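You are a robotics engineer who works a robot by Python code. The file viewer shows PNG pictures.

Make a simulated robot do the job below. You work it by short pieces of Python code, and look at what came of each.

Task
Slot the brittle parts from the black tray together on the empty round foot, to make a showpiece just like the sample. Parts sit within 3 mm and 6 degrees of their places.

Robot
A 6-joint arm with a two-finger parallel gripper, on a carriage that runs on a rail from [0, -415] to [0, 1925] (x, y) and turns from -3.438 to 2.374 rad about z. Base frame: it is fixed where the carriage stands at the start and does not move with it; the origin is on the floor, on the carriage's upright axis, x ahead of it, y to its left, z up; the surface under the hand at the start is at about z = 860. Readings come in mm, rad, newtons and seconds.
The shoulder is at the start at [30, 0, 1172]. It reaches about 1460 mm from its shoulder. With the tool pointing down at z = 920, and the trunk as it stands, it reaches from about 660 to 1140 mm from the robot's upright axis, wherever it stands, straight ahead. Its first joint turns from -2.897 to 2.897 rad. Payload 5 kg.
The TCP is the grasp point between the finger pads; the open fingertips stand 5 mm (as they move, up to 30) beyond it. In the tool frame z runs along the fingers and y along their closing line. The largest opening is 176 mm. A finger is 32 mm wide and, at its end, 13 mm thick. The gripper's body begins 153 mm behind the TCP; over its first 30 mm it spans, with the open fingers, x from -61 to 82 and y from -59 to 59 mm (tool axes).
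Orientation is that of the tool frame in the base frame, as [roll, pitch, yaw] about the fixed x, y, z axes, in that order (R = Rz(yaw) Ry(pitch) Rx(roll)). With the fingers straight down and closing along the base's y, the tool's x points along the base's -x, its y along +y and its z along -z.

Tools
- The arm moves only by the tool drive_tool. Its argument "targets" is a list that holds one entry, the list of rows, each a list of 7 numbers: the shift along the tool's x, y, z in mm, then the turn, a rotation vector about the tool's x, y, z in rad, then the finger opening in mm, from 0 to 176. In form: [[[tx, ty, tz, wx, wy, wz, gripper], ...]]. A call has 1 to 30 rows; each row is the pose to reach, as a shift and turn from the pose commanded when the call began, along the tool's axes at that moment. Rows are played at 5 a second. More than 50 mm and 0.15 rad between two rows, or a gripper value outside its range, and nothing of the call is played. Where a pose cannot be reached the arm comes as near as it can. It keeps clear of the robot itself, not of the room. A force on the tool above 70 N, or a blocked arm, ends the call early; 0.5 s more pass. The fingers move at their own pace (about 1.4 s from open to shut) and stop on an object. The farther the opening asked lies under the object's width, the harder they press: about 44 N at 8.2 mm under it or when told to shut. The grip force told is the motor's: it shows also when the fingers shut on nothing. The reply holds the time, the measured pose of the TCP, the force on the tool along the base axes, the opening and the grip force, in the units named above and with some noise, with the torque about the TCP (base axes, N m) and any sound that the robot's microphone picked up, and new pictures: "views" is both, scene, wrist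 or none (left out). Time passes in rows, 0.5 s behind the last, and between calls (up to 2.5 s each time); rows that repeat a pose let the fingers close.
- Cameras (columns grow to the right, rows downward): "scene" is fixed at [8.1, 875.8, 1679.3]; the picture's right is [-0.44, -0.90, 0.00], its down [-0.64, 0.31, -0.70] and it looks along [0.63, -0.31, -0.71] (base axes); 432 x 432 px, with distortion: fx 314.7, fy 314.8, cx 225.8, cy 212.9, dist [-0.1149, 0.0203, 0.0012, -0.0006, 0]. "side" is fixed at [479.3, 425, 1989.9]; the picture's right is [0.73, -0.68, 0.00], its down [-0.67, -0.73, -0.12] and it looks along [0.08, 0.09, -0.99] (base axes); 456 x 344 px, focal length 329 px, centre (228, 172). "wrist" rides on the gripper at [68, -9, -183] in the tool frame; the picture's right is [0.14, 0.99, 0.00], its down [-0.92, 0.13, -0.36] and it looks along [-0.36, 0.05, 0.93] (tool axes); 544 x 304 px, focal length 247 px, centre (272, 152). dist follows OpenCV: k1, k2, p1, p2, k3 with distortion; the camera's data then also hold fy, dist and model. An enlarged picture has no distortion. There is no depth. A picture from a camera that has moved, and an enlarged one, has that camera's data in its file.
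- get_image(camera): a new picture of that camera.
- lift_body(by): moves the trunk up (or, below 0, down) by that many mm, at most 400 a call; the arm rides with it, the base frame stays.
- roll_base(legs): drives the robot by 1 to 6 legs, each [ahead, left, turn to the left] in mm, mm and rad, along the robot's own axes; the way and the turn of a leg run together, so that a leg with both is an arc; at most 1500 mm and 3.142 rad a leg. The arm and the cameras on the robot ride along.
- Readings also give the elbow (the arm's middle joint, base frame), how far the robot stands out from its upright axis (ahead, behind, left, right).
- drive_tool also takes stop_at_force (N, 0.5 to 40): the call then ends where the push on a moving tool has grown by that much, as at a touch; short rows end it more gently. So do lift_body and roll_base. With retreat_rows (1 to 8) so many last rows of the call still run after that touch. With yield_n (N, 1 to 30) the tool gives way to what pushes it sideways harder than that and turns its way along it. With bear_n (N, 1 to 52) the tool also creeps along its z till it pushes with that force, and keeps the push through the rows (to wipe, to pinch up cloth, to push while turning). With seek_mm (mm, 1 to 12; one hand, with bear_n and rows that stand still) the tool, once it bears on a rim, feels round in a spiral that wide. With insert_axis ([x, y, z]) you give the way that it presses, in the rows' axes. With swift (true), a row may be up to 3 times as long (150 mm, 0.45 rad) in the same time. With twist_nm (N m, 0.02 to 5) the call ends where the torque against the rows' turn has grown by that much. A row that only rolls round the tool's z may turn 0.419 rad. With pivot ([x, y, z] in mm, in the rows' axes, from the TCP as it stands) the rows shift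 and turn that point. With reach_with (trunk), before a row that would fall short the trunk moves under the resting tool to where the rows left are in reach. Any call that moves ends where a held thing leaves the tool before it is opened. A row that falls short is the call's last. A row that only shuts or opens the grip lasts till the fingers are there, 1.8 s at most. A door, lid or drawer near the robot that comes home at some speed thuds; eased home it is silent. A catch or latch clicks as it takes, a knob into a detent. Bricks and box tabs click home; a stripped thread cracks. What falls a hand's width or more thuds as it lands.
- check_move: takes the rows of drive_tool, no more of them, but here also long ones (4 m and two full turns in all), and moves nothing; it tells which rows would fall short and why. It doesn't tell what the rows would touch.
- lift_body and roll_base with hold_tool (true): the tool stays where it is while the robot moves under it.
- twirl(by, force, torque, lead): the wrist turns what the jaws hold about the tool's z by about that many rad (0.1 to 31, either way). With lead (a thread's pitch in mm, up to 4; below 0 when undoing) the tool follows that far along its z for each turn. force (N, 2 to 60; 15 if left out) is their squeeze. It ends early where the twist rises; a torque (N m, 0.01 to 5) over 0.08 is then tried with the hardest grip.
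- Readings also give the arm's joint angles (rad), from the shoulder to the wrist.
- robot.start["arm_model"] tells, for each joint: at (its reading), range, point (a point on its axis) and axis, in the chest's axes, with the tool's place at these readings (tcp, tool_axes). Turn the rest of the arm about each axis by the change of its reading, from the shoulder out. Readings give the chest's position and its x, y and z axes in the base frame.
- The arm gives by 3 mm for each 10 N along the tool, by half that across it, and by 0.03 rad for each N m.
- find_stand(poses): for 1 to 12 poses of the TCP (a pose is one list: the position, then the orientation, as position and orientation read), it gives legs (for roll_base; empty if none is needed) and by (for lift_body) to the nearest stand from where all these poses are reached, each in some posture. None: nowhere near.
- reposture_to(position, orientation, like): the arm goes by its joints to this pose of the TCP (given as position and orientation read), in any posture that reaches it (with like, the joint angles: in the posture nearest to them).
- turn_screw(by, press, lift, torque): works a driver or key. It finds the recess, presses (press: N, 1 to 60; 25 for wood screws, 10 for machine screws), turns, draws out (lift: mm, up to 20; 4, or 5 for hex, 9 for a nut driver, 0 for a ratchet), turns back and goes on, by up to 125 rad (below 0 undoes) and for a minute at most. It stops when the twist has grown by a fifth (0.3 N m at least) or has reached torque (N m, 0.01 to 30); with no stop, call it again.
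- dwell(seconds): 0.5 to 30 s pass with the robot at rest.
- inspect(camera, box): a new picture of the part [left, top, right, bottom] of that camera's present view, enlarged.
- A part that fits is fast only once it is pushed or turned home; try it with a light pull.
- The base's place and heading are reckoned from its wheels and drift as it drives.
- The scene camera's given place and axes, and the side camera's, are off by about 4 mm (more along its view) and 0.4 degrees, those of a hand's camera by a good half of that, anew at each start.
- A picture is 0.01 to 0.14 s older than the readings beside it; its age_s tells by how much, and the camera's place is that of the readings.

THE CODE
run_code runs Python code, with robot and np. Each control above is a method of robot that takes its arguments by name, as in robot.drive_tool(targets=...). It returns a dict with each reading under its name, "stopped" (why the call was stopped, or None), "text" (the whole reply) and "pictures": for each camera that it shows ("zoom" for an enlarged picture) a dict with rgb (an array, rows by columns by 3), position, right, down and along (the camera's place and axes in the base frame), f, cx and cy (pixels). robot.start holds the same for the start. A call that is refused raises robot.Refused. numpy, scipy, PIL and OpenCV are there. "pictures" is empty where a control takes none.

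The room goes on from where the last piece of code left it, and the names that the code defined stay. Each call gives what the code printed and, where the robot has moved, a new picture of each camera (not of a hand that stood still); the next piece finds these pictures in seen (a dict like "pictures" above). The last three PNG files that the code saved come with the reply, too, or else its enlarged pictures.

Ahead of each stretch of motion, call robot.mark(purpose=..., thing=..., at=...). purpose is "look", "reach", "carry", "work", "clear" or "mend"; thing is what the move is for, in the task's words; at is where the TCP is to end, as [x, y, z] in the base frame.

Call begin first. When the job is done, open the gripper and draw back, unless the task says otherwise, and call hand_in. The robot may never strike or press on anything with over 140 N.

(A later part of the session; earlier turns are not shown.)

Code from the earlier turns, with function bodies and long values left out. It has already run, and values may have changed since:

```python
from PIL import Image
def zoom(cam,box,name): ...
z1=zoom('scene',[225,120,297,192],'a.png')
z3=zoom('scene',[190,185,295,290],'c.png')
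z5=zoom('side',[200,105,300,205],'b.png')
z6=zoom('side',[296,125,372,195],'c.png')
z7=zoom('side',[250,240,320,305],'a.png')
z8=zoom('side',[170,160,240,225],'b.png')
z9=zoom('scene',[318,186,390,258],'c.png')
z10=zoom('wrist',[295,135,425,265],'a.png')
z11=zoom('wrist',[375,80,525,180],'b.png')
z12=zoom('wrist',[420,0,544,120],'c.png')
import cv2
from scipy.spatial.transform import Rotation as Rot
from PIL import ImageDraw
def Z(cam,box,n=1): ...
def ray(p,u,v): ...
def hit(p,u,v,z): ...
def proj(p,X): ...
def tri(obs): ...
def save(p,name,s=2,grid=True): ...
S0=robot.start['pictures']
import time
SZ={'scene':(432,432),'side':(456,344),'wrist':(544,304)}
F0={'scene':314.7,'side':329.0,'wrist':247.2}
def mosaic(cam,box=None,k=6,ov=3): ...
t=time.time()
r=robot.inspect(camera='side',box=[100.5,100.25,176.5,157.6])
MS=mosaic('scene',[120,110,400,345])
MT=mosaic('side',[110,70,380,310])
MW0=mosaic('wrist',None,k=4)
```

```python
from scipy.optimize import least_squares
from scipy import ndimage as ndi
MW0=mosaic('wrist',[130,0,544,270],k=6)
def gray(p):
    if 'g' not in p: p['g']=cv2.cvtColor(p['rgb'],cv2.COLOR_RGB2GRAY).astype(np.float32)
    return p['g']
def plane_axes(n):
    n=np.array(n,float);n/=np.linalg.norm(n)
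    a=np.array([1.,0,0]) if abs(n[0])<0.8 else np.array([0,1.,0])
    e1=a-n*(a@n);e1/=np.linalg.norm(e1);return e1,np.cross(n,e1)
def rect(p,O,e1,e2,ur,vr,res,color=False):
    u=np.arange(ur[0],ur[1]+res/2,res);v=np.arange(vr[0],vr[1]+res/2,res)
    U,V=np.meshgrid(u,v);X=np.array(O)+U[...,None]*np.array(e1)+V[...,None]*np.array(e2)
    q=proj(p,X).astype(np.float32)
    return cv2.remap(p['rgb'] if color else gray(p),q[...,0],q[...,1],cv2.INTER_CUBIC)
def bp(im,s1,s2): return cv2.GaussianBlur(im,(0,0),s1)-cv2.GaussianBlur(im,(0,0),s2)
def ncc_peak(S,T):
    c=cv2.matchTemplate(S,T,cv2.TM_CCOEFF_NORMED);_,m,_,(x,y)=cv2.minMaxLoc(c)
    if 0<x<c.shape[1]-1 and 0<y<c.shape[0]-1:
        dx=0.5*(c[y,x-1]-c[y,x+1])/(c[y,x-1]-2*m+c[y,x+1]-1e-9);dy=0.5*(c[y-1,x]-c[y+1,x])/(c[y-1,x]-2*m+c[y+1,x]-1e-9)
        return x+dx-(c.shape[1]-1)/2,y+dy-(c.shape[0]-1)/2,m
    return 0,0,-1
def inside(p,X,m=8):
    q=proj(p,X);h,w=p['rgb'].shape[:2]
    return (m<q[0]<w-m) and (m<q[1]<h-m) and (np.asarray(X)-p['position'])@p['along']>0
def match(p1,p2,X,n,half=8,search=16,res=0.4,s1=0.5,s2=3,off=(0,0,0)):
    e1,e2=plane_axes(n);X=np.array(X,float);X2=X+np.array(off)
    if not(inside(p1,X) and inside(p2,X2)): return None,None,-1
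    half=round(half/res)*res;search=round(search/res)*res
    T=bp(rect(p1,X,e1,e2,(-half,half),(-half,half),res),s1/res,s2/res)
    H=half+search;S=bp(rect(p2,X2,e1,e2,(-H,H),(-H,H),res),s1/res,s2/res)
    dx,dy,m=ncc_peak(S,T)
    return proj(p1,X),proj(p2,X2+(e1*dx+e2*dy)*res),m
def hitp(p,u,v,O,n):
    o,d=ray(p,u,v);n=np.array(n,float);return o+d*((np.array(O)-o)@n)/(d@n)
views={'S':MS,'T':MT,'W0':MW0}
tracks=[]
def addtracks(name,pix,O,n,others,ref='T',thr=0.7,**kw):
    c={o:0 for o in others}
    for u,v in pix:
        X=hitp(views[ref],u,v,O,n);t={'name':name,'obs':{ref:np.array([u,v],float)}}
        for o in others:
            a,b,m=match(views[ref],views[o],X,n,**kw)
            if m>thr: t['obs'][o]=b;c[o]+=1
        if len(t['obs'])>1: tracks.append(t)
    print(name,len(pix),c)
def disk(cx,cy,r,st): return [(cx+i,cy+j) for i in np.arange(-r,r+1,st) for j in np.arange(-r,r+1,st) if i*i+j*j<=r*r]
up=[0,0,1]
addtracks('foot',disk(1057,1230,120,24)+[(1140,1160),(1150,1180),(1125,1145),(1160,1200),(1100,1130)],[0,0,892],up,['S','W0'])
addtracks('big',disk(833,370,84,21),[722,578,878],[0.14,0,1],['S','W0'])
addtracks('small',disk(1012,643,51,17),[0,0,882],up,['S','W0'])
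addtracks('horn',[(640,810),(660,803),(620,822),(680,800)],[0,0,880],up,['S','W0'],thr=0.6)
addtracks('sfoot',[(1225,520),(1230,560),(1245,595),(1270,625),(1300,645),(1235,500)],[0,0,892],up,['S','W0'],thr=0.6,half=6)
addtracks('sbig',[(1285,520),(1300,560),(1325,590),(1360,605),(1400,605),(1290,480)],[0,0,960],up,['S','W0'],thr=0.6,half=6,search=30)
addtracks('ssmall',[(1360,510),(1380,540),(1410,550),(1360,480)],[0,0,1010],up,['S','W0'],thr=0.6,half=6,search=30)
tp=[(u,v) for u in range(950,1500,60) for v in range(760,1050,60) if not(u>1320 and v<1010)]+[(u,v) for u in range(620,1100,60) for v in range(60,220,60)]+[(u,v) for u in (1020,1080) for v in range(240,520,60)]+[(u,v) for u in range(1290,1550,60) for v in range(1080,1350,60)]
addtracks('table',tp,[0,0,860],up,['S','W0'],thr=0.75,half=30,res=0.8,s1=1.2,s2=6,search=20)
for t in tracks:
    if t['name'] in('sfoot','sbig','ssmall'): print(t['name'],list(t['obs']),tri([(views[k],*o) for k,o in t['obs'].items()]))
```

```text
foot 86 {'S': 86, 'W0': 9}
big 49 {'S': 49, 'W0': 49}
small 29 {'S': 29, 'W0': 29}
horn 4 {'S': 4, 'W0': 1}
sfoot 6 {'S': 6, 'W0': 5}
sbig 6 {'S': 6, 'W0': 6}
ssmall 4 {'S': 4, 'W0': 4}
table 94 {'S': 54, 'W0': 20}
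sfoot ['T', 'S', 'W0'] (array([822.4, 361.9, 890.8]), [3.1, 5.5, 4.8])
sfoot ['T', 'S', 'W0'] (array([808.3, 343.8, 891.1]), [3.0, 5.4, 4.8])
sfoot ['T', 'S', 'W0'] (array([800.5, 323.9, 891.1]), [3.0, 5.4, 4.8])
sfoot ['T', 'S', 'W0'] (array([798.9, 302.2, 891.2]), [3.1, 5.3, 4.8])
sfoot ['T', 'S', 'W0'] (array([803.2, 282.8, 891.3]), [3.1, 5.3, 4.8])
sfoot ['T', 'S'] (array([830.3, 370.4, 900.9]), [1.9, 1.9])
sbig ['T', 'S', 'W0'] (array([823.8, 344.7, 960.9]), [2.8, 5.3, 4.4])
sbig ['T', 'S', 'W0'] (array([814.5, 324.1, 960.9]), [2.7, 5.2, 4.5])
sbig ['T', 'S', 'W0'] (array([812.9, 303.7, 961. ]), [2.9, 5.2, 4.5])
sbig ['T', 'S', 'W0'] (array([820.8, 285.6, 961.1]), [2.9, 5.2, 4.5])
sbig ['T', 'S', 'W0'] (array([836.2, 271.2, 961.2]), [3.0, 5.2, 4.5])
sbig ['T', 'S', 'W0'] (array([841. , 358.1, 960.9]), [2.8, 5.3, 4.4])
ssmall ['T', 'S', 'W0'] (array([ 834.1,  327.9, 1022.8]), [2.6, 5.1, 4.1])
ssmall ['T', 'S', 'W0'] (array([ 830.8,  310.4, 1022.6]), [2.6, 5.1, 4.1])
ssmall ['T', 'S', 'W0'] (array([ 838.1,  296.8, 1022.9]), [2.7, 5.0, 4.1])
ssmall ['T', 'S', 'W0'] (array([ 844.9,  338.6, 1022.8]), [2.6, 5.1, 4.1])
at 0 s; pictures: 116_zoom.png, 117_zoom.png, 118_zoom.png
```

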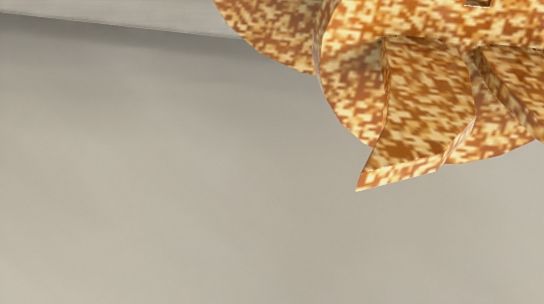

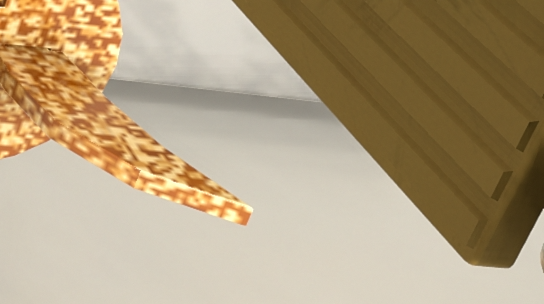

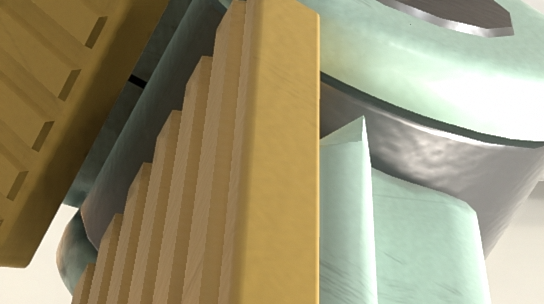

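```python
def Rcam(p):
    R=np.array([p['right'],p['down'],p['along']],float).T
    U,_,Vt=np.linalg.svd(R);return U@Vt
def nom(p):
    if 'R0' not in p: p['R0']=Rcam(p);p['P0']=np.array(p['position'],float);p['f0']=p['f']
    return p
def rv(w): return Rot.from_rotvec(w).as_matrix()
CAL={'scene':np.zeros(7),'side':np.zeros(7),'wrist':np.zeros(7)}
SIG={'scene':np.array([4,4,6,.007,.007,.007,.002]),'side':np.array([4,4,6,.007,.007,.007,.002]),'wrist':np.array([2.2,2.2,3,.004,.004,.004,.002])}
SIGV=np.array([.25,.25,.25,.001,.001,.001])
def applycal(p,cal=None,dv=None):
    nom(p);c=(cal or CAL)[p['cam']];dv=p.get('dv',np.zeros(6)) if dv is None else dv
    R=p['R0']@rv(c[3:6]+dv[3:]);P=p['P0']+p['R0']@(c[:3]+dv[:3])
    p.update(position=P,right=R[:,0],down=R[:,1],along=R[:,2],f=p['f0']*(1+c[6]));return p
LEVEL={'foot':'foot','sfoot':'foot','sbig':'sbig','ssmall':'ssmall','table':'table'}
extra_res=[]
def rays(p,uv):
    d=p['along']+np.outer((uv[:,0]-p['cx'])/p['f'],p['right'])+np.outer((uv[:,1]-p['cy'])/p['f'],p['down'])
    return d/np.linalg.norm(d,axis=1)[:,None]
def BA(verbose=True):
    wv=[k for k,p in views.items() if p['cam']=='wrist']
    tr=[t for t in tracks if len(t['obs'])>1]
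    idx={k:np.array([i for i,t in enumerate(tr) if k in t['obs']],int) for k in views}
    uv={k:np.array([tr[i]['obs'][k] for i in idx[k]]).reshape(-1,2) for k in views}
    sg=np.array([t.get('sig',0.5 if t['name']=='table' else 0.12) for t in tr])
    grp={g:np.array([i for i,t in enumerate(tr) if LEVEL.get(t['name'])==g],int) for g in set(LEVEL.values())}
    cams=list(CAL)
    def unpack(x):
        cal={c:x[7*i:7*i+7]*SIG[c] for i,c in enumerate(cams)}
        dvs={k:x[21+6*i:27+6*i]*views[k].get('sigv',SIGV) for i,k in enumerate(wv)};return cal,dvs
    def f(x,full=False):
        cal,dvs=unpack(x);A=np.zeros((len(tr),3,3));b=np.zeros((len(tr),3))
        for k,p in views.items():
            applycal(p,cal,dvs.get(k))
            if len(idx[k]):
                d=rays(p,uv[k]);M=np.eye(3)-d[:,:,None]*d[:,None,:];A[idx[k]]+=M;b[idx[k]]+=M@p['position']
        X=np.linalg.solve(A,b[...,None])[...,0];res=[];per={}
        for k,p in views.items():
            if len(idx[k]):
                e=(proj(p,X[idx[k]])-uv[k])*((X[idx[k]]-p['position'])@p['along'])[:,None]/p['f'];per[k]=e
                e=e/sg[idx[k]][:,None];e=e/(1+(e**2).sum(1,keepdims=True)/9)**0.4;res.append(e.ravel())
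        for g,ii in grp.items():
            if len(ii): e=(X[ii,2]-np.mean(X[ii,2]))/(sg[ii]*2.5);res.append(e/(1+e*e/9)**0.4)
        for fn in extra_res: res.append(fn(cal))
        if full: return X,per
        return np.concatenate(res+[x])
    x0=np.concatenate([CAL[c]/SIG[c] for c in cams]+[views[k].get('dv',np.zeros(6))/views[k].get('sigv',SIGV) for k in wv])
    s=least_squares(f,x0,method='lm',max_nfev=40*len(x0))
    cal,dvs=unpack(s.x);CAL.update(cal)
    for k in wv: views[k]['dv']=dvs[k]
    X,per=f(s.x,True)
    for t,x in zip(tr,X): t['X']=x;t['err']=0
    for k in per:
        for i,e in zip(idx[k],per[k]): tr[i]['err']=max(tr[i]['err'],np.linalg.norm(e)/sg[i])
    if verbose:
        sd=np.sqrt(np.diag(np.linalg.inv(s.jac.T@s.jac)))
        for i,c in enumerate(cams): print(c,(CAL[c]*[1,1,1,1e3,1e3,1e3,1e3]).round(2),'sd',(sd[7*i:7*i+7]*SIG[c]*[1,1,1,1e3,1e3,1e3,1e3]).round(2))
        for k in per: print(k,len(per[k]),'med err mm',np.median(np.linalg.norm(per[k],axis=1)).round(3),(views[k].get('dv',np.zeros(6))*[1,1,1,1e3,1e3,1e3]).round(2))
        for g in LEVEL:
            z=[t['X'][2] for t in tr if t['name']==g]
            if z: print(g,len(z),np.median(z).round(2),np.std(z).round(2),end='; ')
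        print()
np.set_printoptions(suppress=True,linewidth=160)
BA(False); tracks[:]=[t for t in tracks if t['err']<4]; BA()
def fitplane(name):
    X=np.array([t['X'] for t in tracks if t['name']==name]);c=X.mean(0);n=np.linalg.svd(X-c)[2][2];n*=np.sign(n[2]) if abs(n[2])>0.3 else 1;return c,n,np.std((X-c)@n)
for n_ in('big','small','horn','foot'): print(n_,fitplane(n_))
def ortho(p,O,e1,e2,ur,vr,res=0.2,step=10,grid=True):
    im=rect(p,O,e1,-np.array(e2,float),ur,(-vr[1],-vr[0]),res,True);im=Image.fromarray(im);d=ImageDraw.Draw(im,'RGBA')
    for u in np.arange(np.ceil(ur[0]/step)*step,ur[1]+1e-6,step):
        x=(u-ur[0])/res;d.line([(x,0),(x,im.size[1] if grid else 10)],fill=(0,255,255,70 if grid else 255));d.text((x+2,0),'%g'%u,fill=(255,0,255,255))
    for v in np.arange(np.ceil(vr[0]/step)*step,vr[1]+1e-6,step):
        y=(vr[1]-v)/res;d.line([(0,y),(im.size[0] if grid else 10,y)],fill=(0,255,255,70 if grid else 255));d.text((0,y),'%g'%v,fill=(255,0,255,255))
    return np.array(im)
def sv(name,*ims,ax=1):
    m=max(i.shape[1-ax] for i in ims)
    ims=[np.pad(i,((0,m-i.shape[0]),(0,4),(0,0)) if ax==1 else ((0,4),(0,m-i.shape[1]),(0,0))) for i in ims]
    Image.fromarray(np.concatenate(ims,ax)).save(name)
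ex,ey,ez=np.eye(3)
zf=fitplane('foot')[0][2]
sv('a.png',ortho(MT,[0,0,zf],ex,ey,(390,580),(55,245),0.2))
```

```text
scene [ 4.23 -1.6   1.97 -6.83  2.17 -1.48 -1.82] sd [2.8  2.67 4.04 0.63 1.91 1.91 1.42]
side [-2.12 -1.27 -0.72 -4.14  4.58  3.07  1.84] sd [2.1  1.95 3.59 0.63 1.24 2.63 1.61]
wrist [0.63 0.26 0.78 1.15 0.64 1.92 0.14] sd [2.02 1.85 2.51 1.25 1.49 2.53 1.59]
S 237 med err mm 0.036 [0. 0. 0. 0. 0. 0.]
T 238 med err mm 0.038 [0. 0. 0. 0. 0. 0.]
W0 122 med err mm 0.036 [0.01 0.   0.01 0.07 0.04 0.12]
foot 86 888.86 0.08; sfoot 6 888.87 0.07; sbig 6 959.08 0.03; ssmall 4 1021.18 0.1; table 54 860.59 1.94; 
big (array([719.65343818, 574.04729209, 876.79425119]), array([0.13623749, 0.00596208, 0.99065827]), np.float64(0.035319548557749))
small (array([684.79195471, 390.26310047, 880.75683425]), array([-0.00004566,  0.00080351,  0.99999968]), np.float64(0.04934200699112001))
horn (array([471.92514087, 460.94330868, 878.57212434]), array([ 0.00231032, -0.01117707,  0.99993487]), np.float64(0.010740146532430711))
foot (array([482.70299922, 143.69710504, 888.84674486]), array([-0.00063127, -0.0001511 ,  0.99999979]), np.float64(0.08055855843540524))
at 0 s; pictures: a.png
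```

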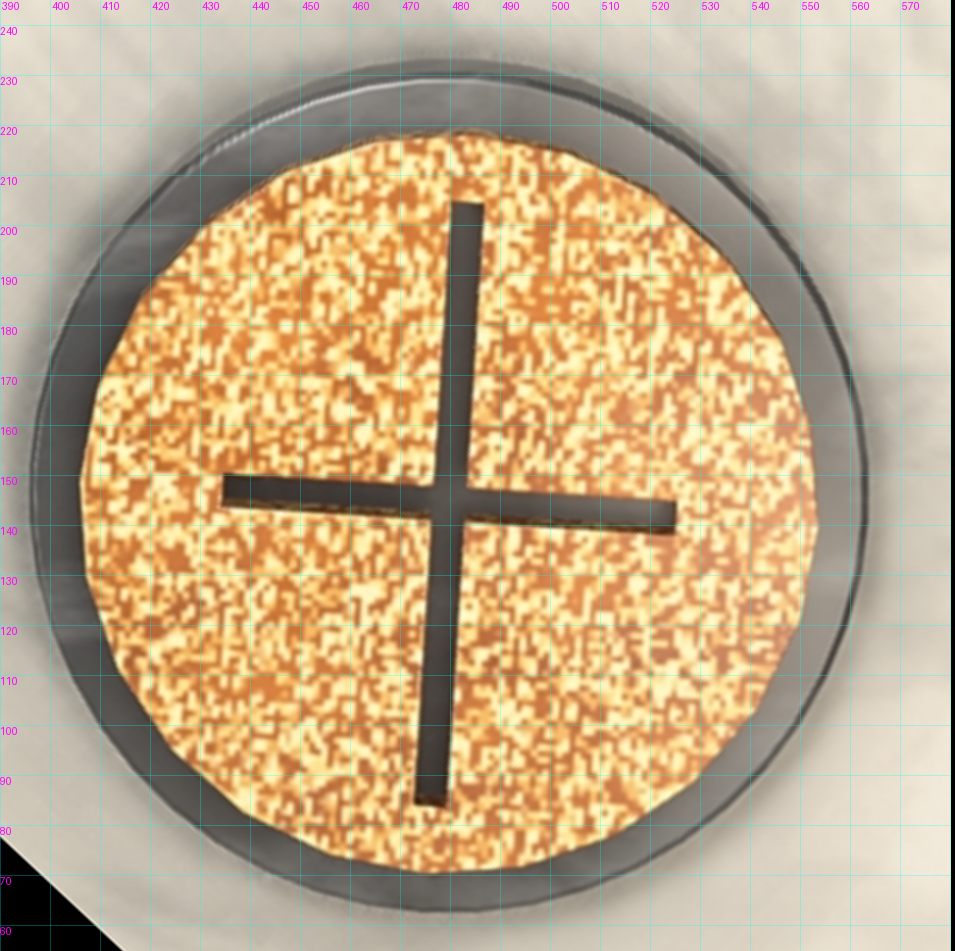

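```python
def crop(p,box,s=4):
    l,t,r,b=[int(v) for v in box];im=Image.fromarray(p['rgb']).crop((l,t,r,b)).resize((int((r-l)*s),int((b-t)*s)),Image.BICUBIC);d=ImageDraw.Draw(im,'RGBA')
    st=20 if s>=2 else 50 if s>=1 else 100
    for x in range((l//st+1)*st,r,st): X=(x-l+.5)*s;d.line([(X,0),(X,im.size[1])],fill=(0,255,255,50));d.text((X+2,0),str(x),fill=(255,0,255))
    for y in range((t//st+1)*st,b,st): Y=(y-t+.5)*s;d.line([(0,Y),(im.size[0],Y)],fill=(0,255,255,50));d.text((0,Y),str(y),fill=(255,0,255))
    return np.array(im)
print('A',tri([(MS,209,843),(MT,431,135)]),tri([(MS,370,784),(MT,543,245)]))
print('B',tri([(MS,262,955),(MT,345,230)]),tri([(MS,423,889),(MT,451,334)]))
print('C',tri([(MS,352,1048),(MT,274,338)]),tri([(MS,443,1010),(MT,328,393)]))
print('D',tri([(MS,408,1191),(MT,186,431)]),tri([(MS,515,1142),(MT,249,493)]))
sv('a.png',crop(MS,(180,760,560,1270),2.5))
sv('b.png',crop(MT,(170,110,590,530),2.5))
cb,nb,_=fitplane('big');e1,e2=plane_axes(nb)
sv('c.png',ortho(MT,cb,e1,e2,(-70,70),(-70,70),0.2),ortho(MT,[0,0,880.76],ex,ey,(635,735),(340,440),0.2))
```

```text
A (array([634. , 811.4, 943. ]), [0.2, 0.2]) (array([638. , 725.2, 939.5]), [0.8, 0.8])
B (array([564.7, 807.3, 933. ]), [0.6, 0.6]) (array([568.1, 723.9, 933. ]), [0.5, 0.5])
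C (array([495.4, 786.7, 935.9]), [0.1, 0.1]) (array([496.1, 742.6, 937.4]), [0.8, 0.8])
D (array([425.8, 786.7, 918.8]), [0.7, 0.7]) (array([427.7, 735.8, 919.8]), [0.4, 0.4])
at 0 s; pictures: a.png, b.png, c.png
```

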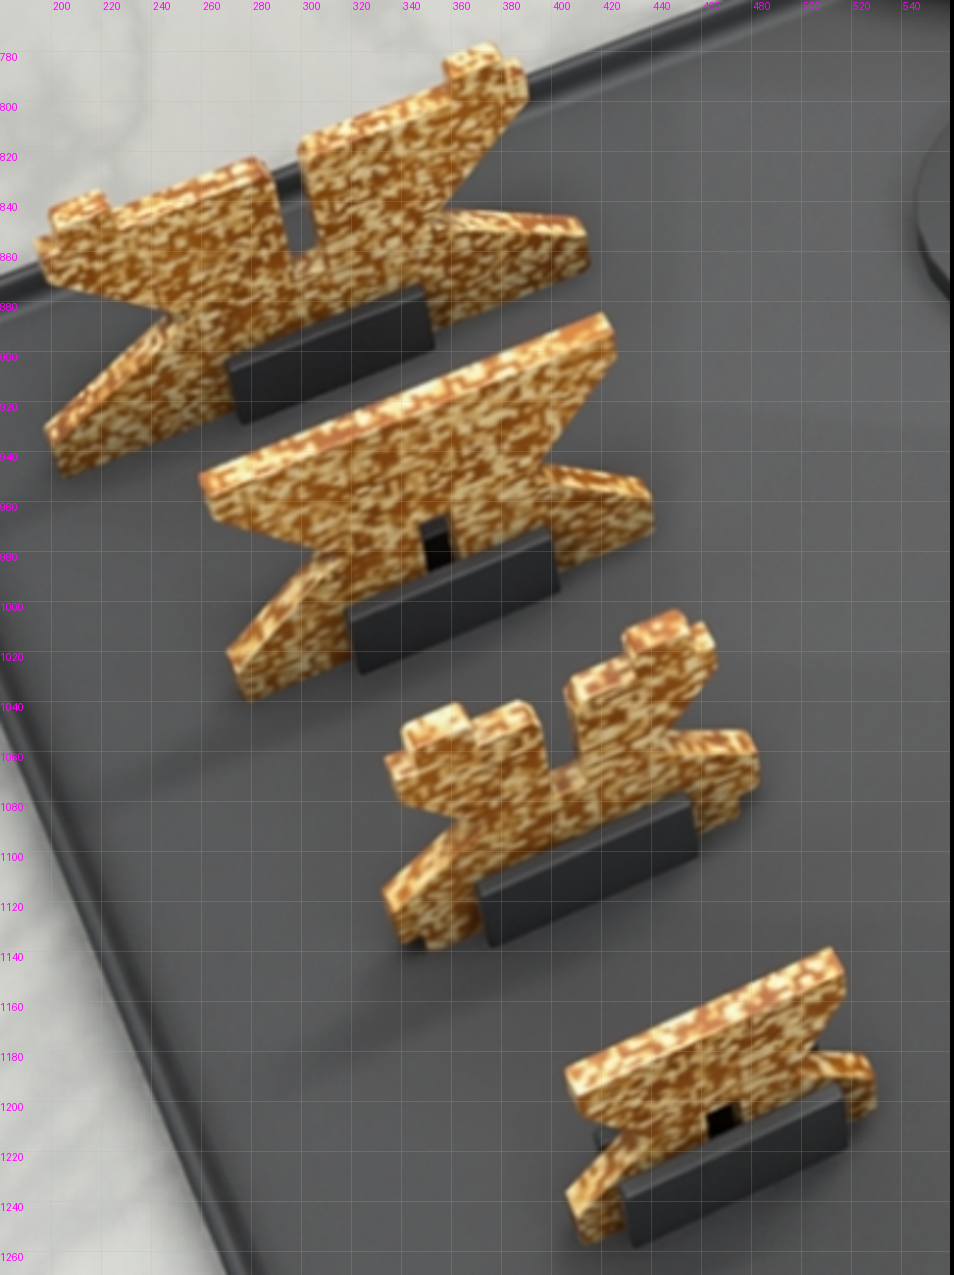

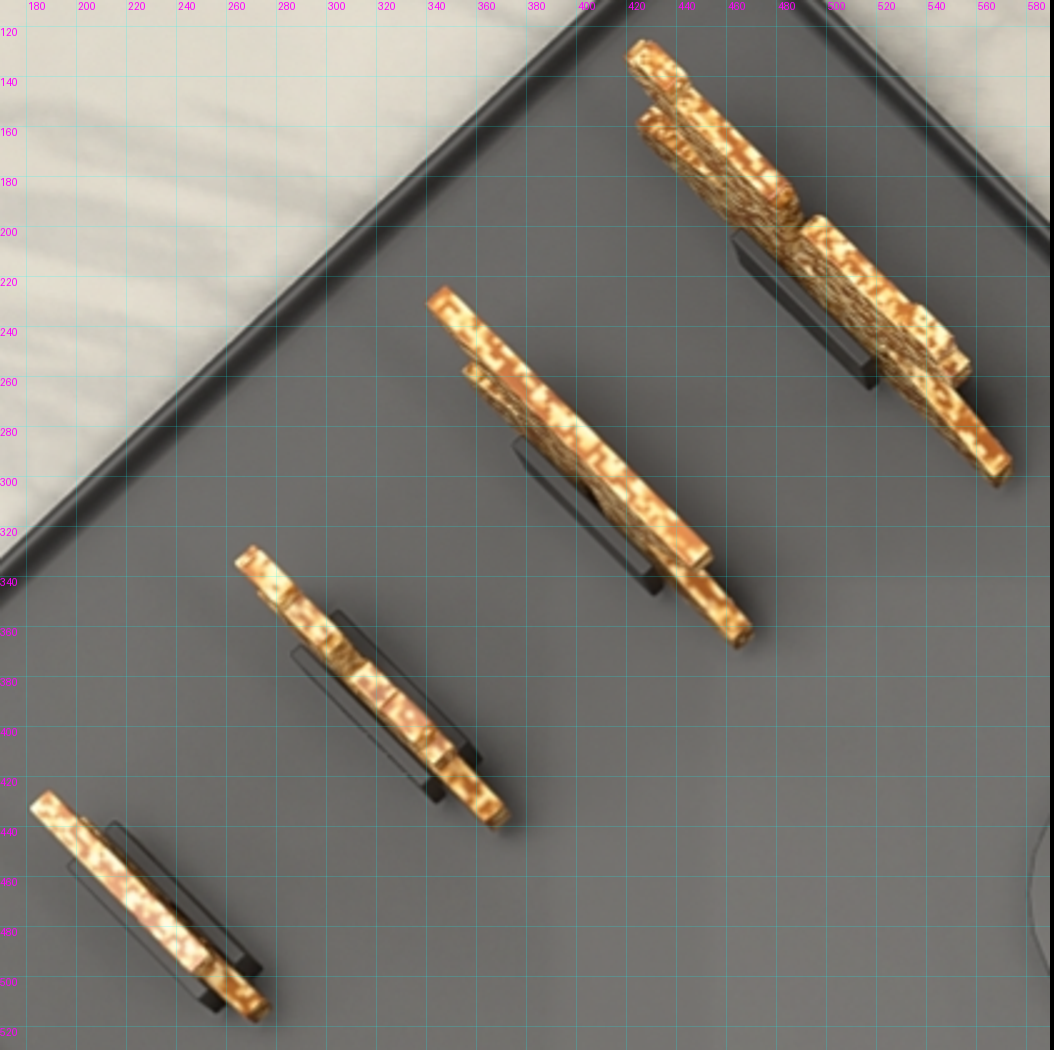

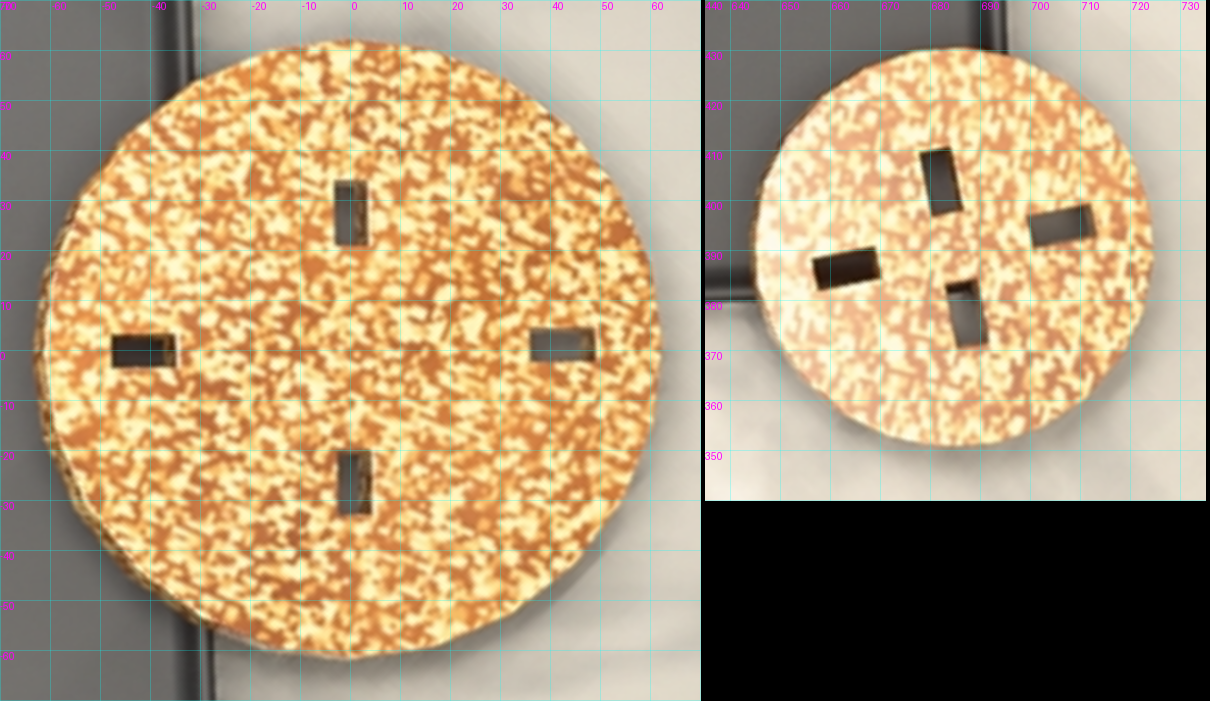

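```python
def line(a,b,n): return [tuple(np.array(a)+(np.array(b)-np.array(a))*t) for t in np.linspace(0,1,n)]
addtracks('Btop',line((352,237),(444,327),8),[0,0,933],up,['S'],thr=0.6,half=2.8,search=3,res=0.2,s1=0.4,s2=2)
addtracks('Atop',line((447,153),(478,183),3)+line((500,205),(530,234),3),[0,0,933],up,['S'],thr=0.6,half=2.8,search=3,res=0.2,s1=0.4,s2=2)
addtracks('Dtop',line((193,438),(244,489),5),[0,0,919],up,['S'],thr=0.6,half=2.8,search=3,res=0.2,s1=0.4,s2=2)
for t in tracks:
    if t['name'][1:]=='top': print(t['name'],tri([(views[k],*o) for k,o in t['obs'].items()]))
tracks[:]=[t for t in tracks if t['name'][1:]!='top']
sv('a.png',ortho(MT,[0,0,933.5],ex,ey,(550,660),(700,840),0.15),ortho(MT,[0,0,935],ex,ey,(480,510),(700,840),0.15),ortho(MT,[0,0,919],ex,ey,(410,440),(700,840),0.15))
a=np.radians(2.4);tn=np.array([np.cos(a),np.sin(a),0]);tu=np.array([np.sin(a),-np.cos(a),0])
cB=np.array([566.4,765.6,0])
ims=[ortho(MS,cB+tn*(d-2.9),tu,ez,(-70,70),(855,955),0.2) for d in(70,0,-70,-140)]
sv('b.png',np.concatenate(ims[:2],1),np.concatenate(ims[2:],1),ax=0)
H1=Z('side',[186,180,246,225],3);H1['cam']='side';H1['cx']-=.5;H1['cy']-=.5;applycal(H1)
H2=Z('side',[160,157,220,202],3);H2['cam']='side';H2['cx']-=.5;H2['cy']-=.5;applycal(H2)
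sv('c.png',np.concatenate([ortho(H1,[0,0,878.57],ex,ey,(425,515),(420,490),0.125,5),ortho(H2,[0,0,878.57],ex,ey,(420,510),(550,620),0.125,5)],0),ortho(MT,[0,0,1021.2],ex,ey,(760,950),(220,400),0.25))
```

```text
Btop 8 {'S': 8}
Atop 6 {'S': 6}
Dtop 5 {'S': 5}
Btop (array([564.5, 800.7, 934.5]), [0.1, 0.1])
Btop (array([564.9, 790.4, 934.5]), [0.1, 0.1])
Btop (array([565.4, 780. , 934.7]), [0.1, 0.1])
Btop (array([565.8, 769.7, 934.9]), [0.2, 0.2])
Btop (array([566.2, 759.4, 934.6]), [0.1, 0.1])
Btop (array([566.7, 749.1, 934.7]), [0.1, 0.1])
Btop (array([567.2, 738.9, 934.8]), [0.2, 0.2])
Btop (array([567.6, 728.7, 934.5]), [0.1, 0.1])
Atop (array([634.8, 800.7, 934.5]), [0.1, 0.1])
Atop (array([635.3, 788.5, 934.7]), [0.1, 0.1])
Atop (array([635.8, 776.4, 934.5]), [0.1, 0.1])
Atop (array([636.3, 758.9, 934.6]), [0.2, 0.2])
Atop (array([636.8, 747.1, 934.6]), [0.1, 0.1])
Atop (array([637.3, 735.4, 934.8]), [0.1, 0.1])
Dtop (array([425.7, 780.8, 918.2]), [0.1, 0.1])
Dtop (array([426.1, 770.5, 918.5]), [0.1, 0.1])
Dtop (array([426.5, 760.3, 918.6]), [0.0, 0.0])
Dtop (array([427. , 750.2, 919. ]), [0.1, 0.1])
Dtop (array([427.5, 740.1, 918.8]), [0.1, 0.1])
at 0 s; pictures: a.png, b.png, c.png
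```

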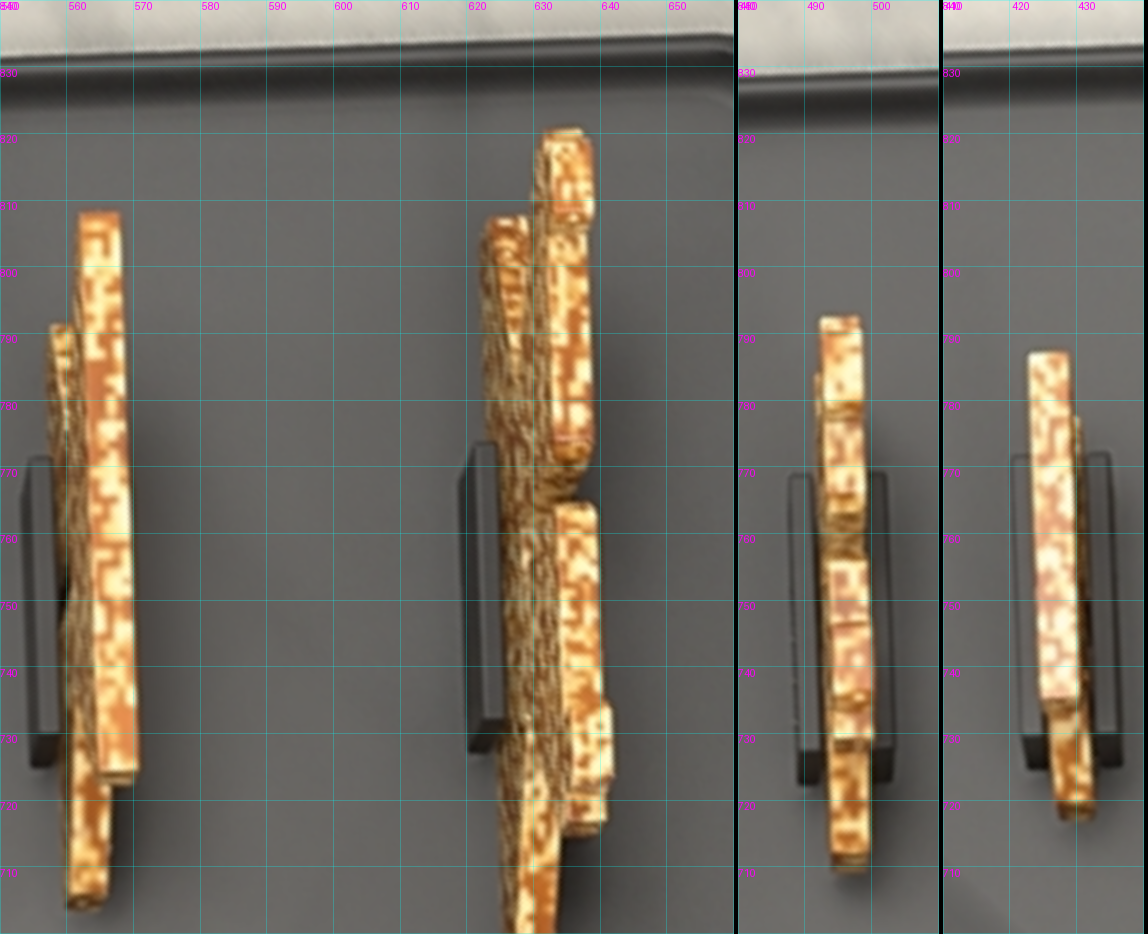

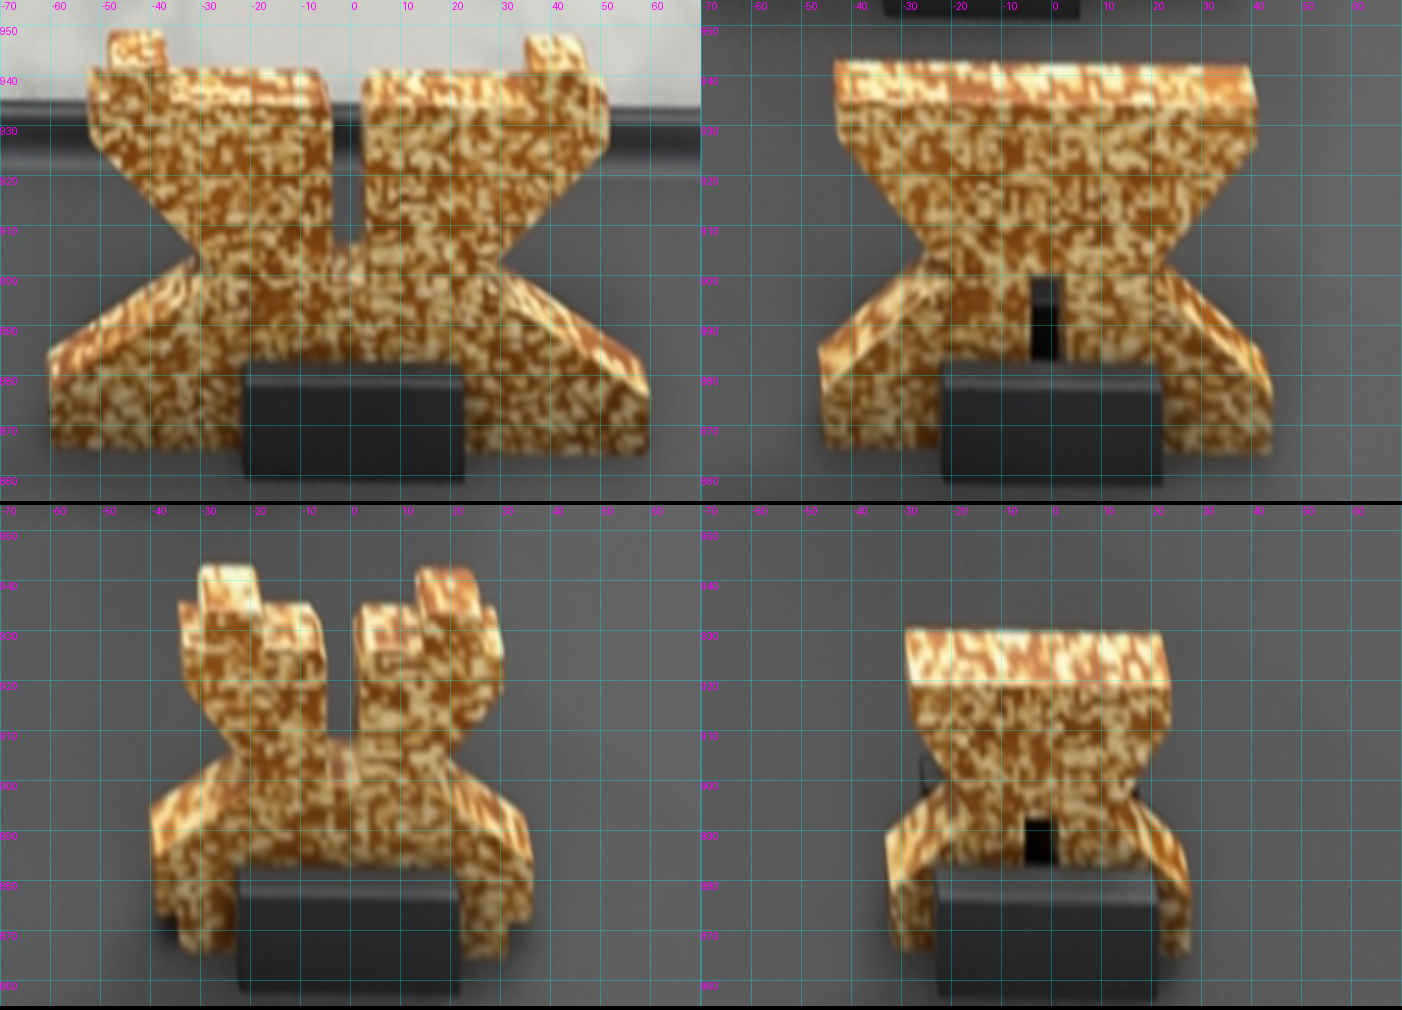

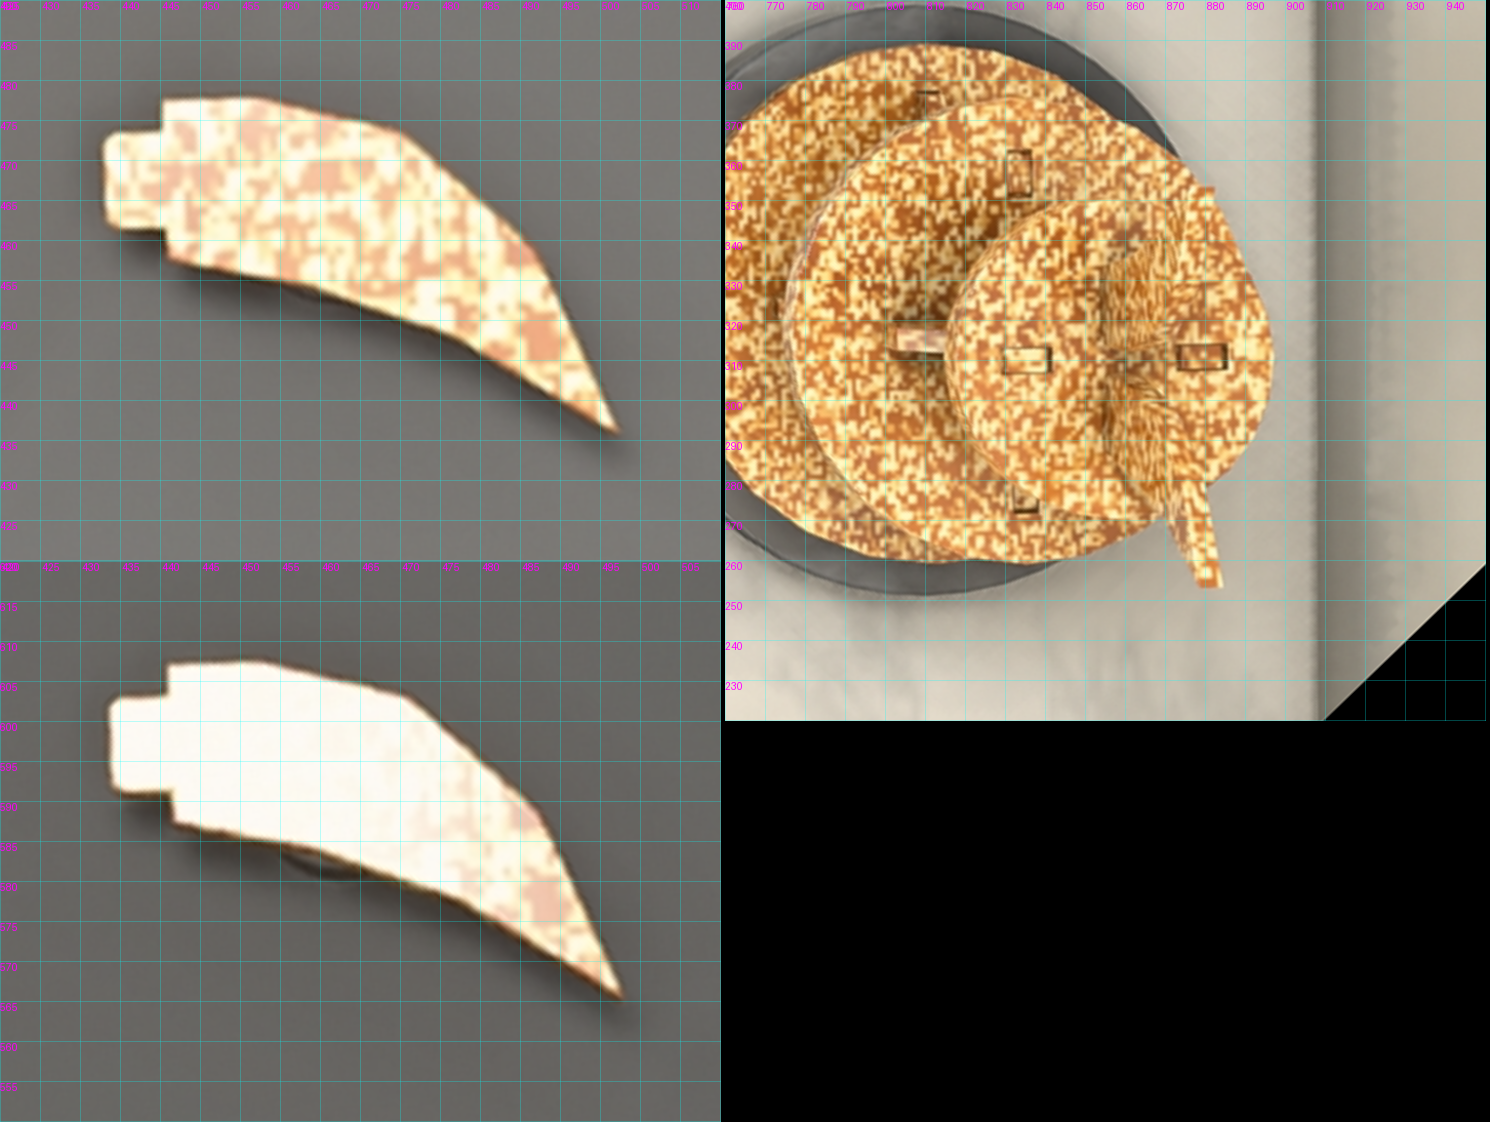

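```python
def Rrpy(o): return Rot.from_euler('xyz',o).as_matrix()
def rpy(R): return Rot.from_matrix(R).as_euler('xyz')
def Rz(d): return rv(np.array([0,0,np.radians(d)]))
def Ry(d): return rv(np.array([0,np.radians(d),0]))
def Rx(d): return rv(np.array([np.radians(d),0,0]))
RD=np.diag([-1.,1,-1])
CP=np.array(robot.start['position']);CR=Rrpy(robot.start['orientation'])
def row(P,R,g,P0=None,R0=None):
    P0=CP if P0 is None else P0;R0=CR if R0 is None else R0
    return [float(v) for v in list(R0.T@(np.array(P)-P0))+list(Rot.from_matrix(R0.T@R).as_rotvec())+[g]]
def chk(P,R): return robot.check_move(targets=[[row(P,R,50)]])['text']
for nm,P,R in [('footA',[480,144,960],Rz(86.4)@RD),('footA-',[480,144,960],Rz(-93.6)@RD),('footB',[480,144,960],Rz(-3.6)@RD),('foot hi',[480,144,1080],Rz(-3.6)@RD),('A',[636,768,940],Rz(92.4)@RD),('A hi',[636,768,1060],Rz(92.4)@RD),('D',[426,760,925],Rz(92.4)@RD),('horn pick',[490,460,895],Ry(45)@RD),('h1',[460,120,1065],Ry(-45)@RD),('h2',[500,170,1065],Rz(180)@Ry(-45)@RD)]:
    print(nm,':',chk(P,R))
ps=[[480,144,960,*rpy(Rz(86.4)@RD)],[480,144,960,*rpy(RD)],[480,144,1080,*rpy(RD)],[636,768,940,*rpy(Rz(92.4)@RD)],[426,760,925,*rpy(Rz(92.4)@RD)],[685,390,890,*rpy(RD)]]
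print(robot.find_stand(poses=[[float(v) for v in p] for p in ps]))
sv('a.png',Z('scene',[290,0,432,142])['rgb'],Z('scene',[300,290,432,432])['rgb'],Z('side',[320,195,456,330])['rgb'])
```

```text
footA : every row is in reach
footA- : every row is in reach
footB : every row is in reach
foot hi : every row is in reach
A : every row is in reach
A hi : every row is in reach
D : every row is in reach
horn pick : every row is in reach
h1 : would fall short: row 1 (row 1: joint 3 at its end (1 is at the shoulder); short by 94.0 mm and 0.297 rad; no clear posture reaches the last pose from here; with reach_with the robot looks for a place from which the rows are in reach)
h2 : would fall short: row 1 (row 1: joint 6 at its end (1 is at the shoulder); short by 21.0 mm and 0.332 rad; another posture of the arm reaches the last pose; with reach_with the robot looks for a place from which the rows are in reach)
{'stopped': None, 'text': 'legs: [[0.0, 75.1, 0.0]]\nby: 0.0', 'legs': [[0.0, 75.1, 0.0]], 'by': 0.0, 'pictures': {}}
at 0 s; pictures: scene, wrist, side, a.png
```

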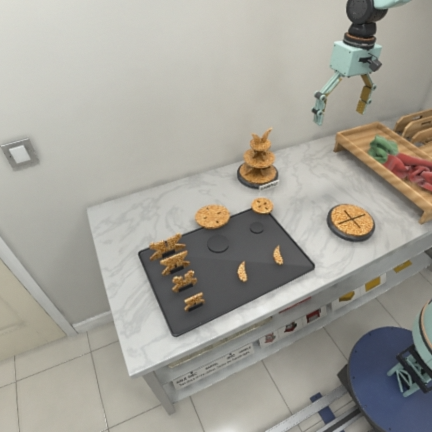

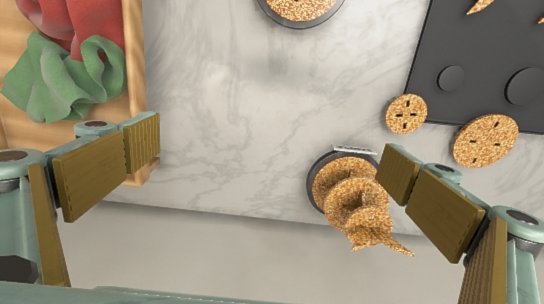

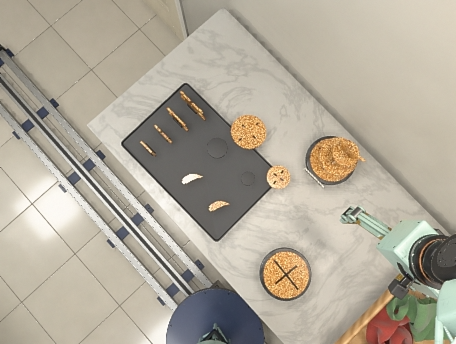

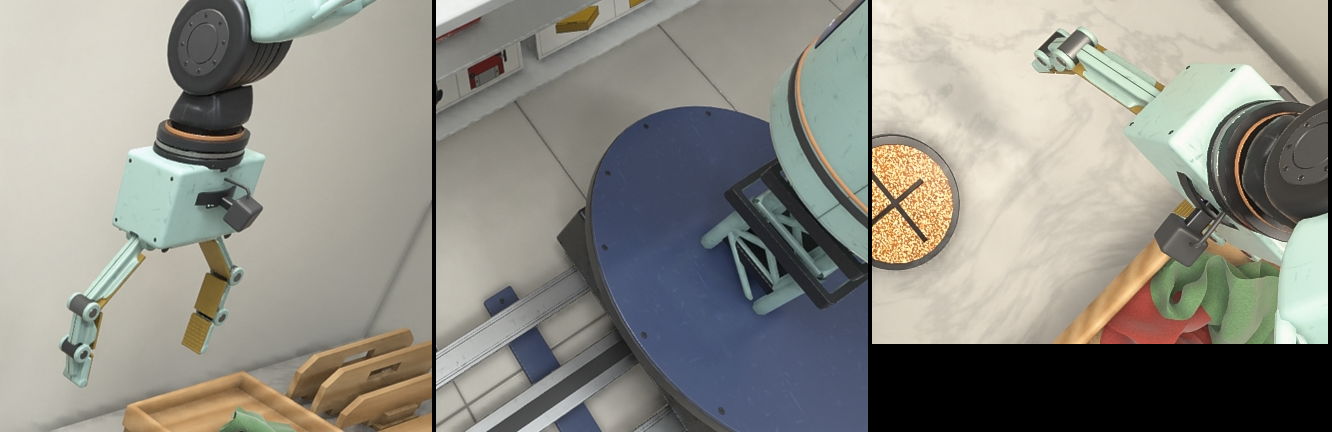

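```python
from scipy.spatial.transform import Slerp
AM=robot.start['arm_model'];JI=[0,1,3,4,5,6]
def FK(q,chest=(0,0,1172),head=0,allp=False):
    R=np.eye(3);t=np.zeros(3);pts=[]
    for j in range(7):
        a=np.array(AM['axis'][j]);p=np.array(AM['point'][j]);pts.append(R@p+t)
        if j==2: continue
        Rj=rv(a/np.linalg.norm(a)*(q[j]-AM['at'][j]));t=t+R@(p-Rj@p);R=R@Rj
    H=Rz(np.degrees(head))
    if allp: return [H@p+chest for p in pts]
    return H@(R@np.array(AM['tcp'])+t)+chest,H@R@np.array(AM['tool_axes']).T
def IK(P,R,q0,chest=(0,0,1172),head=0):
    def f(x):
        q=np.zeros(7);q[JI]=x;p,r=FK(q,chest,head);return np.r_[(p-P)/300,Rot.from_matrix(r.T@R).as_rotvec()]
    s=least_squares(f,np.array(q0)[JI]);q=np.zeros(7);q[JI]=s.x;return q,np.linalg.norm(s.fun)
CG=176.;LAST=robot.start;LOG=[]
def brief(r): return ' | '.join(l for l in r['text'].split('\n') if not l.startswith(('elbow','trunk','stands','chest','robot x')))+' | stopped: %s'%r['stopped']
def plan(way,blend=40,vmax=44,wmax=0.135,acc=14):
    """way: list of (P,R,g). Smooth path from the commanded pose, rounded corners, eased ends."""
    pts=[(CP,CR,CG)]+[(np.array(P,float),R,g) for P,R,g in way]
    L=[max(np.linalg.norm(b[0]-a[0]),Rot.from_matrix(a[1].T@b[1]).magnitude()*vmax/wmax,1e-3) for a,b in zip(pts,pts[1:])]
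    S=np.r_[0,np.cumsum(L)];sl=Slerp(S,Rot.from_matrix([p[1] for p in pts]));PP=np.array([p[0] for p in pts]);GG=[p[2] for p in pts]
    lin=lambda s:(np.array([np.interp(s,S,PP[:,i]) for i in range(3)]),sl(np.clip(s,0,S[-1])))
    bl=blend if np.ndim(blend) else [blend]*len(pts)
    def at(s):
        for i in range(1,len(pts)-1):
            b=min(bl[i-1],L[i-1]/2,L[i]/2)
            if abs(s-S[i])<b:
                t=(s-S[i]+b)/(2*b);c=[lin(S[i]-b),lin(S[i]),lin(S[i]+b)];w=[(1-t)**2,2*t*(1-t),t*t]
                return sum(w_*c_[0] for w_,c_ in zip(w,c)),Rot.concatenate([c_[1] for c_ in c]).mean(w).as_matrix()
        p,r=lin(s);return p,r.as_matrix()
    n=1
    while True:
        v=np.array([min(vmax,acc*(i+0.7),acc*(n-i-0.5)) for i in range(n)])
        if v.sum()>=S[-1]: break
        n+=1
    ss=np.cumsum(v)/v.sum()*S[-1]
    return [(*at(s),float(np.interp(s,S,GG))) for s in ss]
def play(poses,**kw):
    global CP,CR,CG,LAST
    for i in range(0,len(poses),30):
        ch=poses[i:i+30]
        r=robot.drive_tool(targets=[[row(*p) for p in ch]],**kw);LAST=r
        CP,CR,CG=np.array(ch[-1][0],float),ch[-1][1],ch[-1][2]
        if r['stopped']: CP=np.array(r['position']);CR=Rrpy(r['orientation'])
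        LOG.append((CP.copy(),CR.copy(),CG,{k:v for k,v in r.items() if k!='pictures'}));print(len(ch),'rows; cmd',CP.round(2),brief(r))
        if r['stopped']: break
    return r
def check(poses):
    return robot.check_move(targets=[[row(*p) for p in poses[::-(-len(poses)//29)]+[poses[-1]]]])['text']
def mark(purpose,thing,at): robot.mark(purpose=purpose,thing=thing,at=[float(round(v,1)) for v in at])
RA=Rz(92.4)@RD
pl=plan([([655,480,1130],Rz(55)@RD@np.eye(3),60),([636.0,768.7,1000],RA,30)],blend=120)
print(len(pl),check(pl))
mark('reach','large tabbed plate on the black tray',[636,768.7,940])
r=play(pl)
```

```text
19 every row is in reach
19 rows; cmd [ 636.   768.7 1000. ] clock: 4.3 | position: [634.6, 769.6, 1001.3] | orientation: [-3.14, -0.003, -1.531] | force: [-0.7, 0.2, 0.8] | ft_torque: [0.0, -0.05, 0.0] | finger_gap: 32.4 | grasp_force: 0.1 | joint angles: [-0.904, 0.929, 0.0, 1.154, -0.002, 1.059, -0.705] | joints allow a turn about the tool's z of: [3.665, -2.269] | stopped: None
at 4 s; pictures: scene, wrist, side
```

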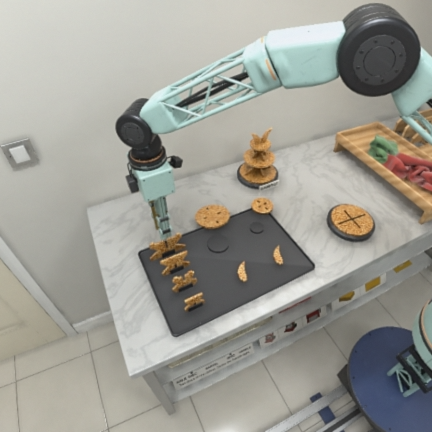

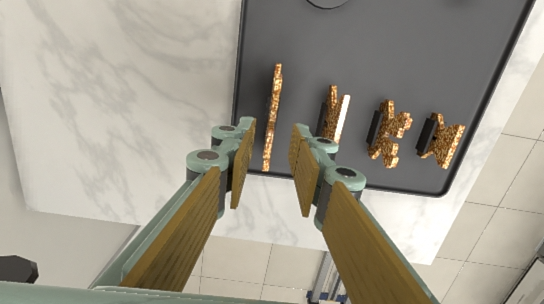

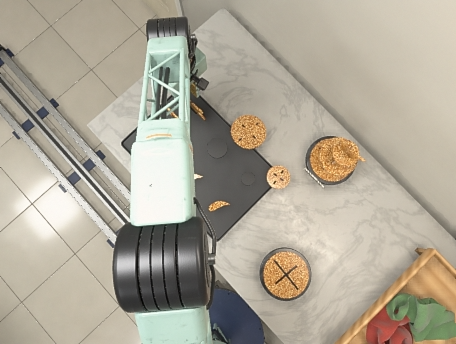

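```python
print({k:v for k,v in seen['wrist'].items() if k!='rgb'})
W1=applycal(mosaic('wrist',[30,0,480,250],k=5));print(W1['P0'],W1['psd'],W1['n'])
S1=applycal(mosaic('scene',[130,195,202,267]))
Image.fromarray(W1['rgb']).resize((1600,int(1600*W1['rgb'].shape[0]/W1['rgb'].shape[1]))).save('a.png')
sv('b.png',crop(S1,(0,0,432,432),2.5))
ims=[ortho(W1,cB+tn*(d+2.9),tu,ez,(-70,70),(855,955),0.2) for d in(-70,-140)]
sv('c.png',*ims)
```

```text
{'position': array([ 647.5,  702.8, 1183.3]), 'right': array([-0.9844, -0.1762,  0.0001]), 'down': array([-0.1644,  0.9183,  0.3602]), 'along': array([-0.0636,  0.3544, -0.9329]), 'f': 247.2, 'cx': 272.0, 'cy': 152.0, 'age_s': 0.105}
[ 647.5  702.8 1183.3] [0. 0. 0.] 25
at 4 s; pictures: a.png, b.png, c.png
```

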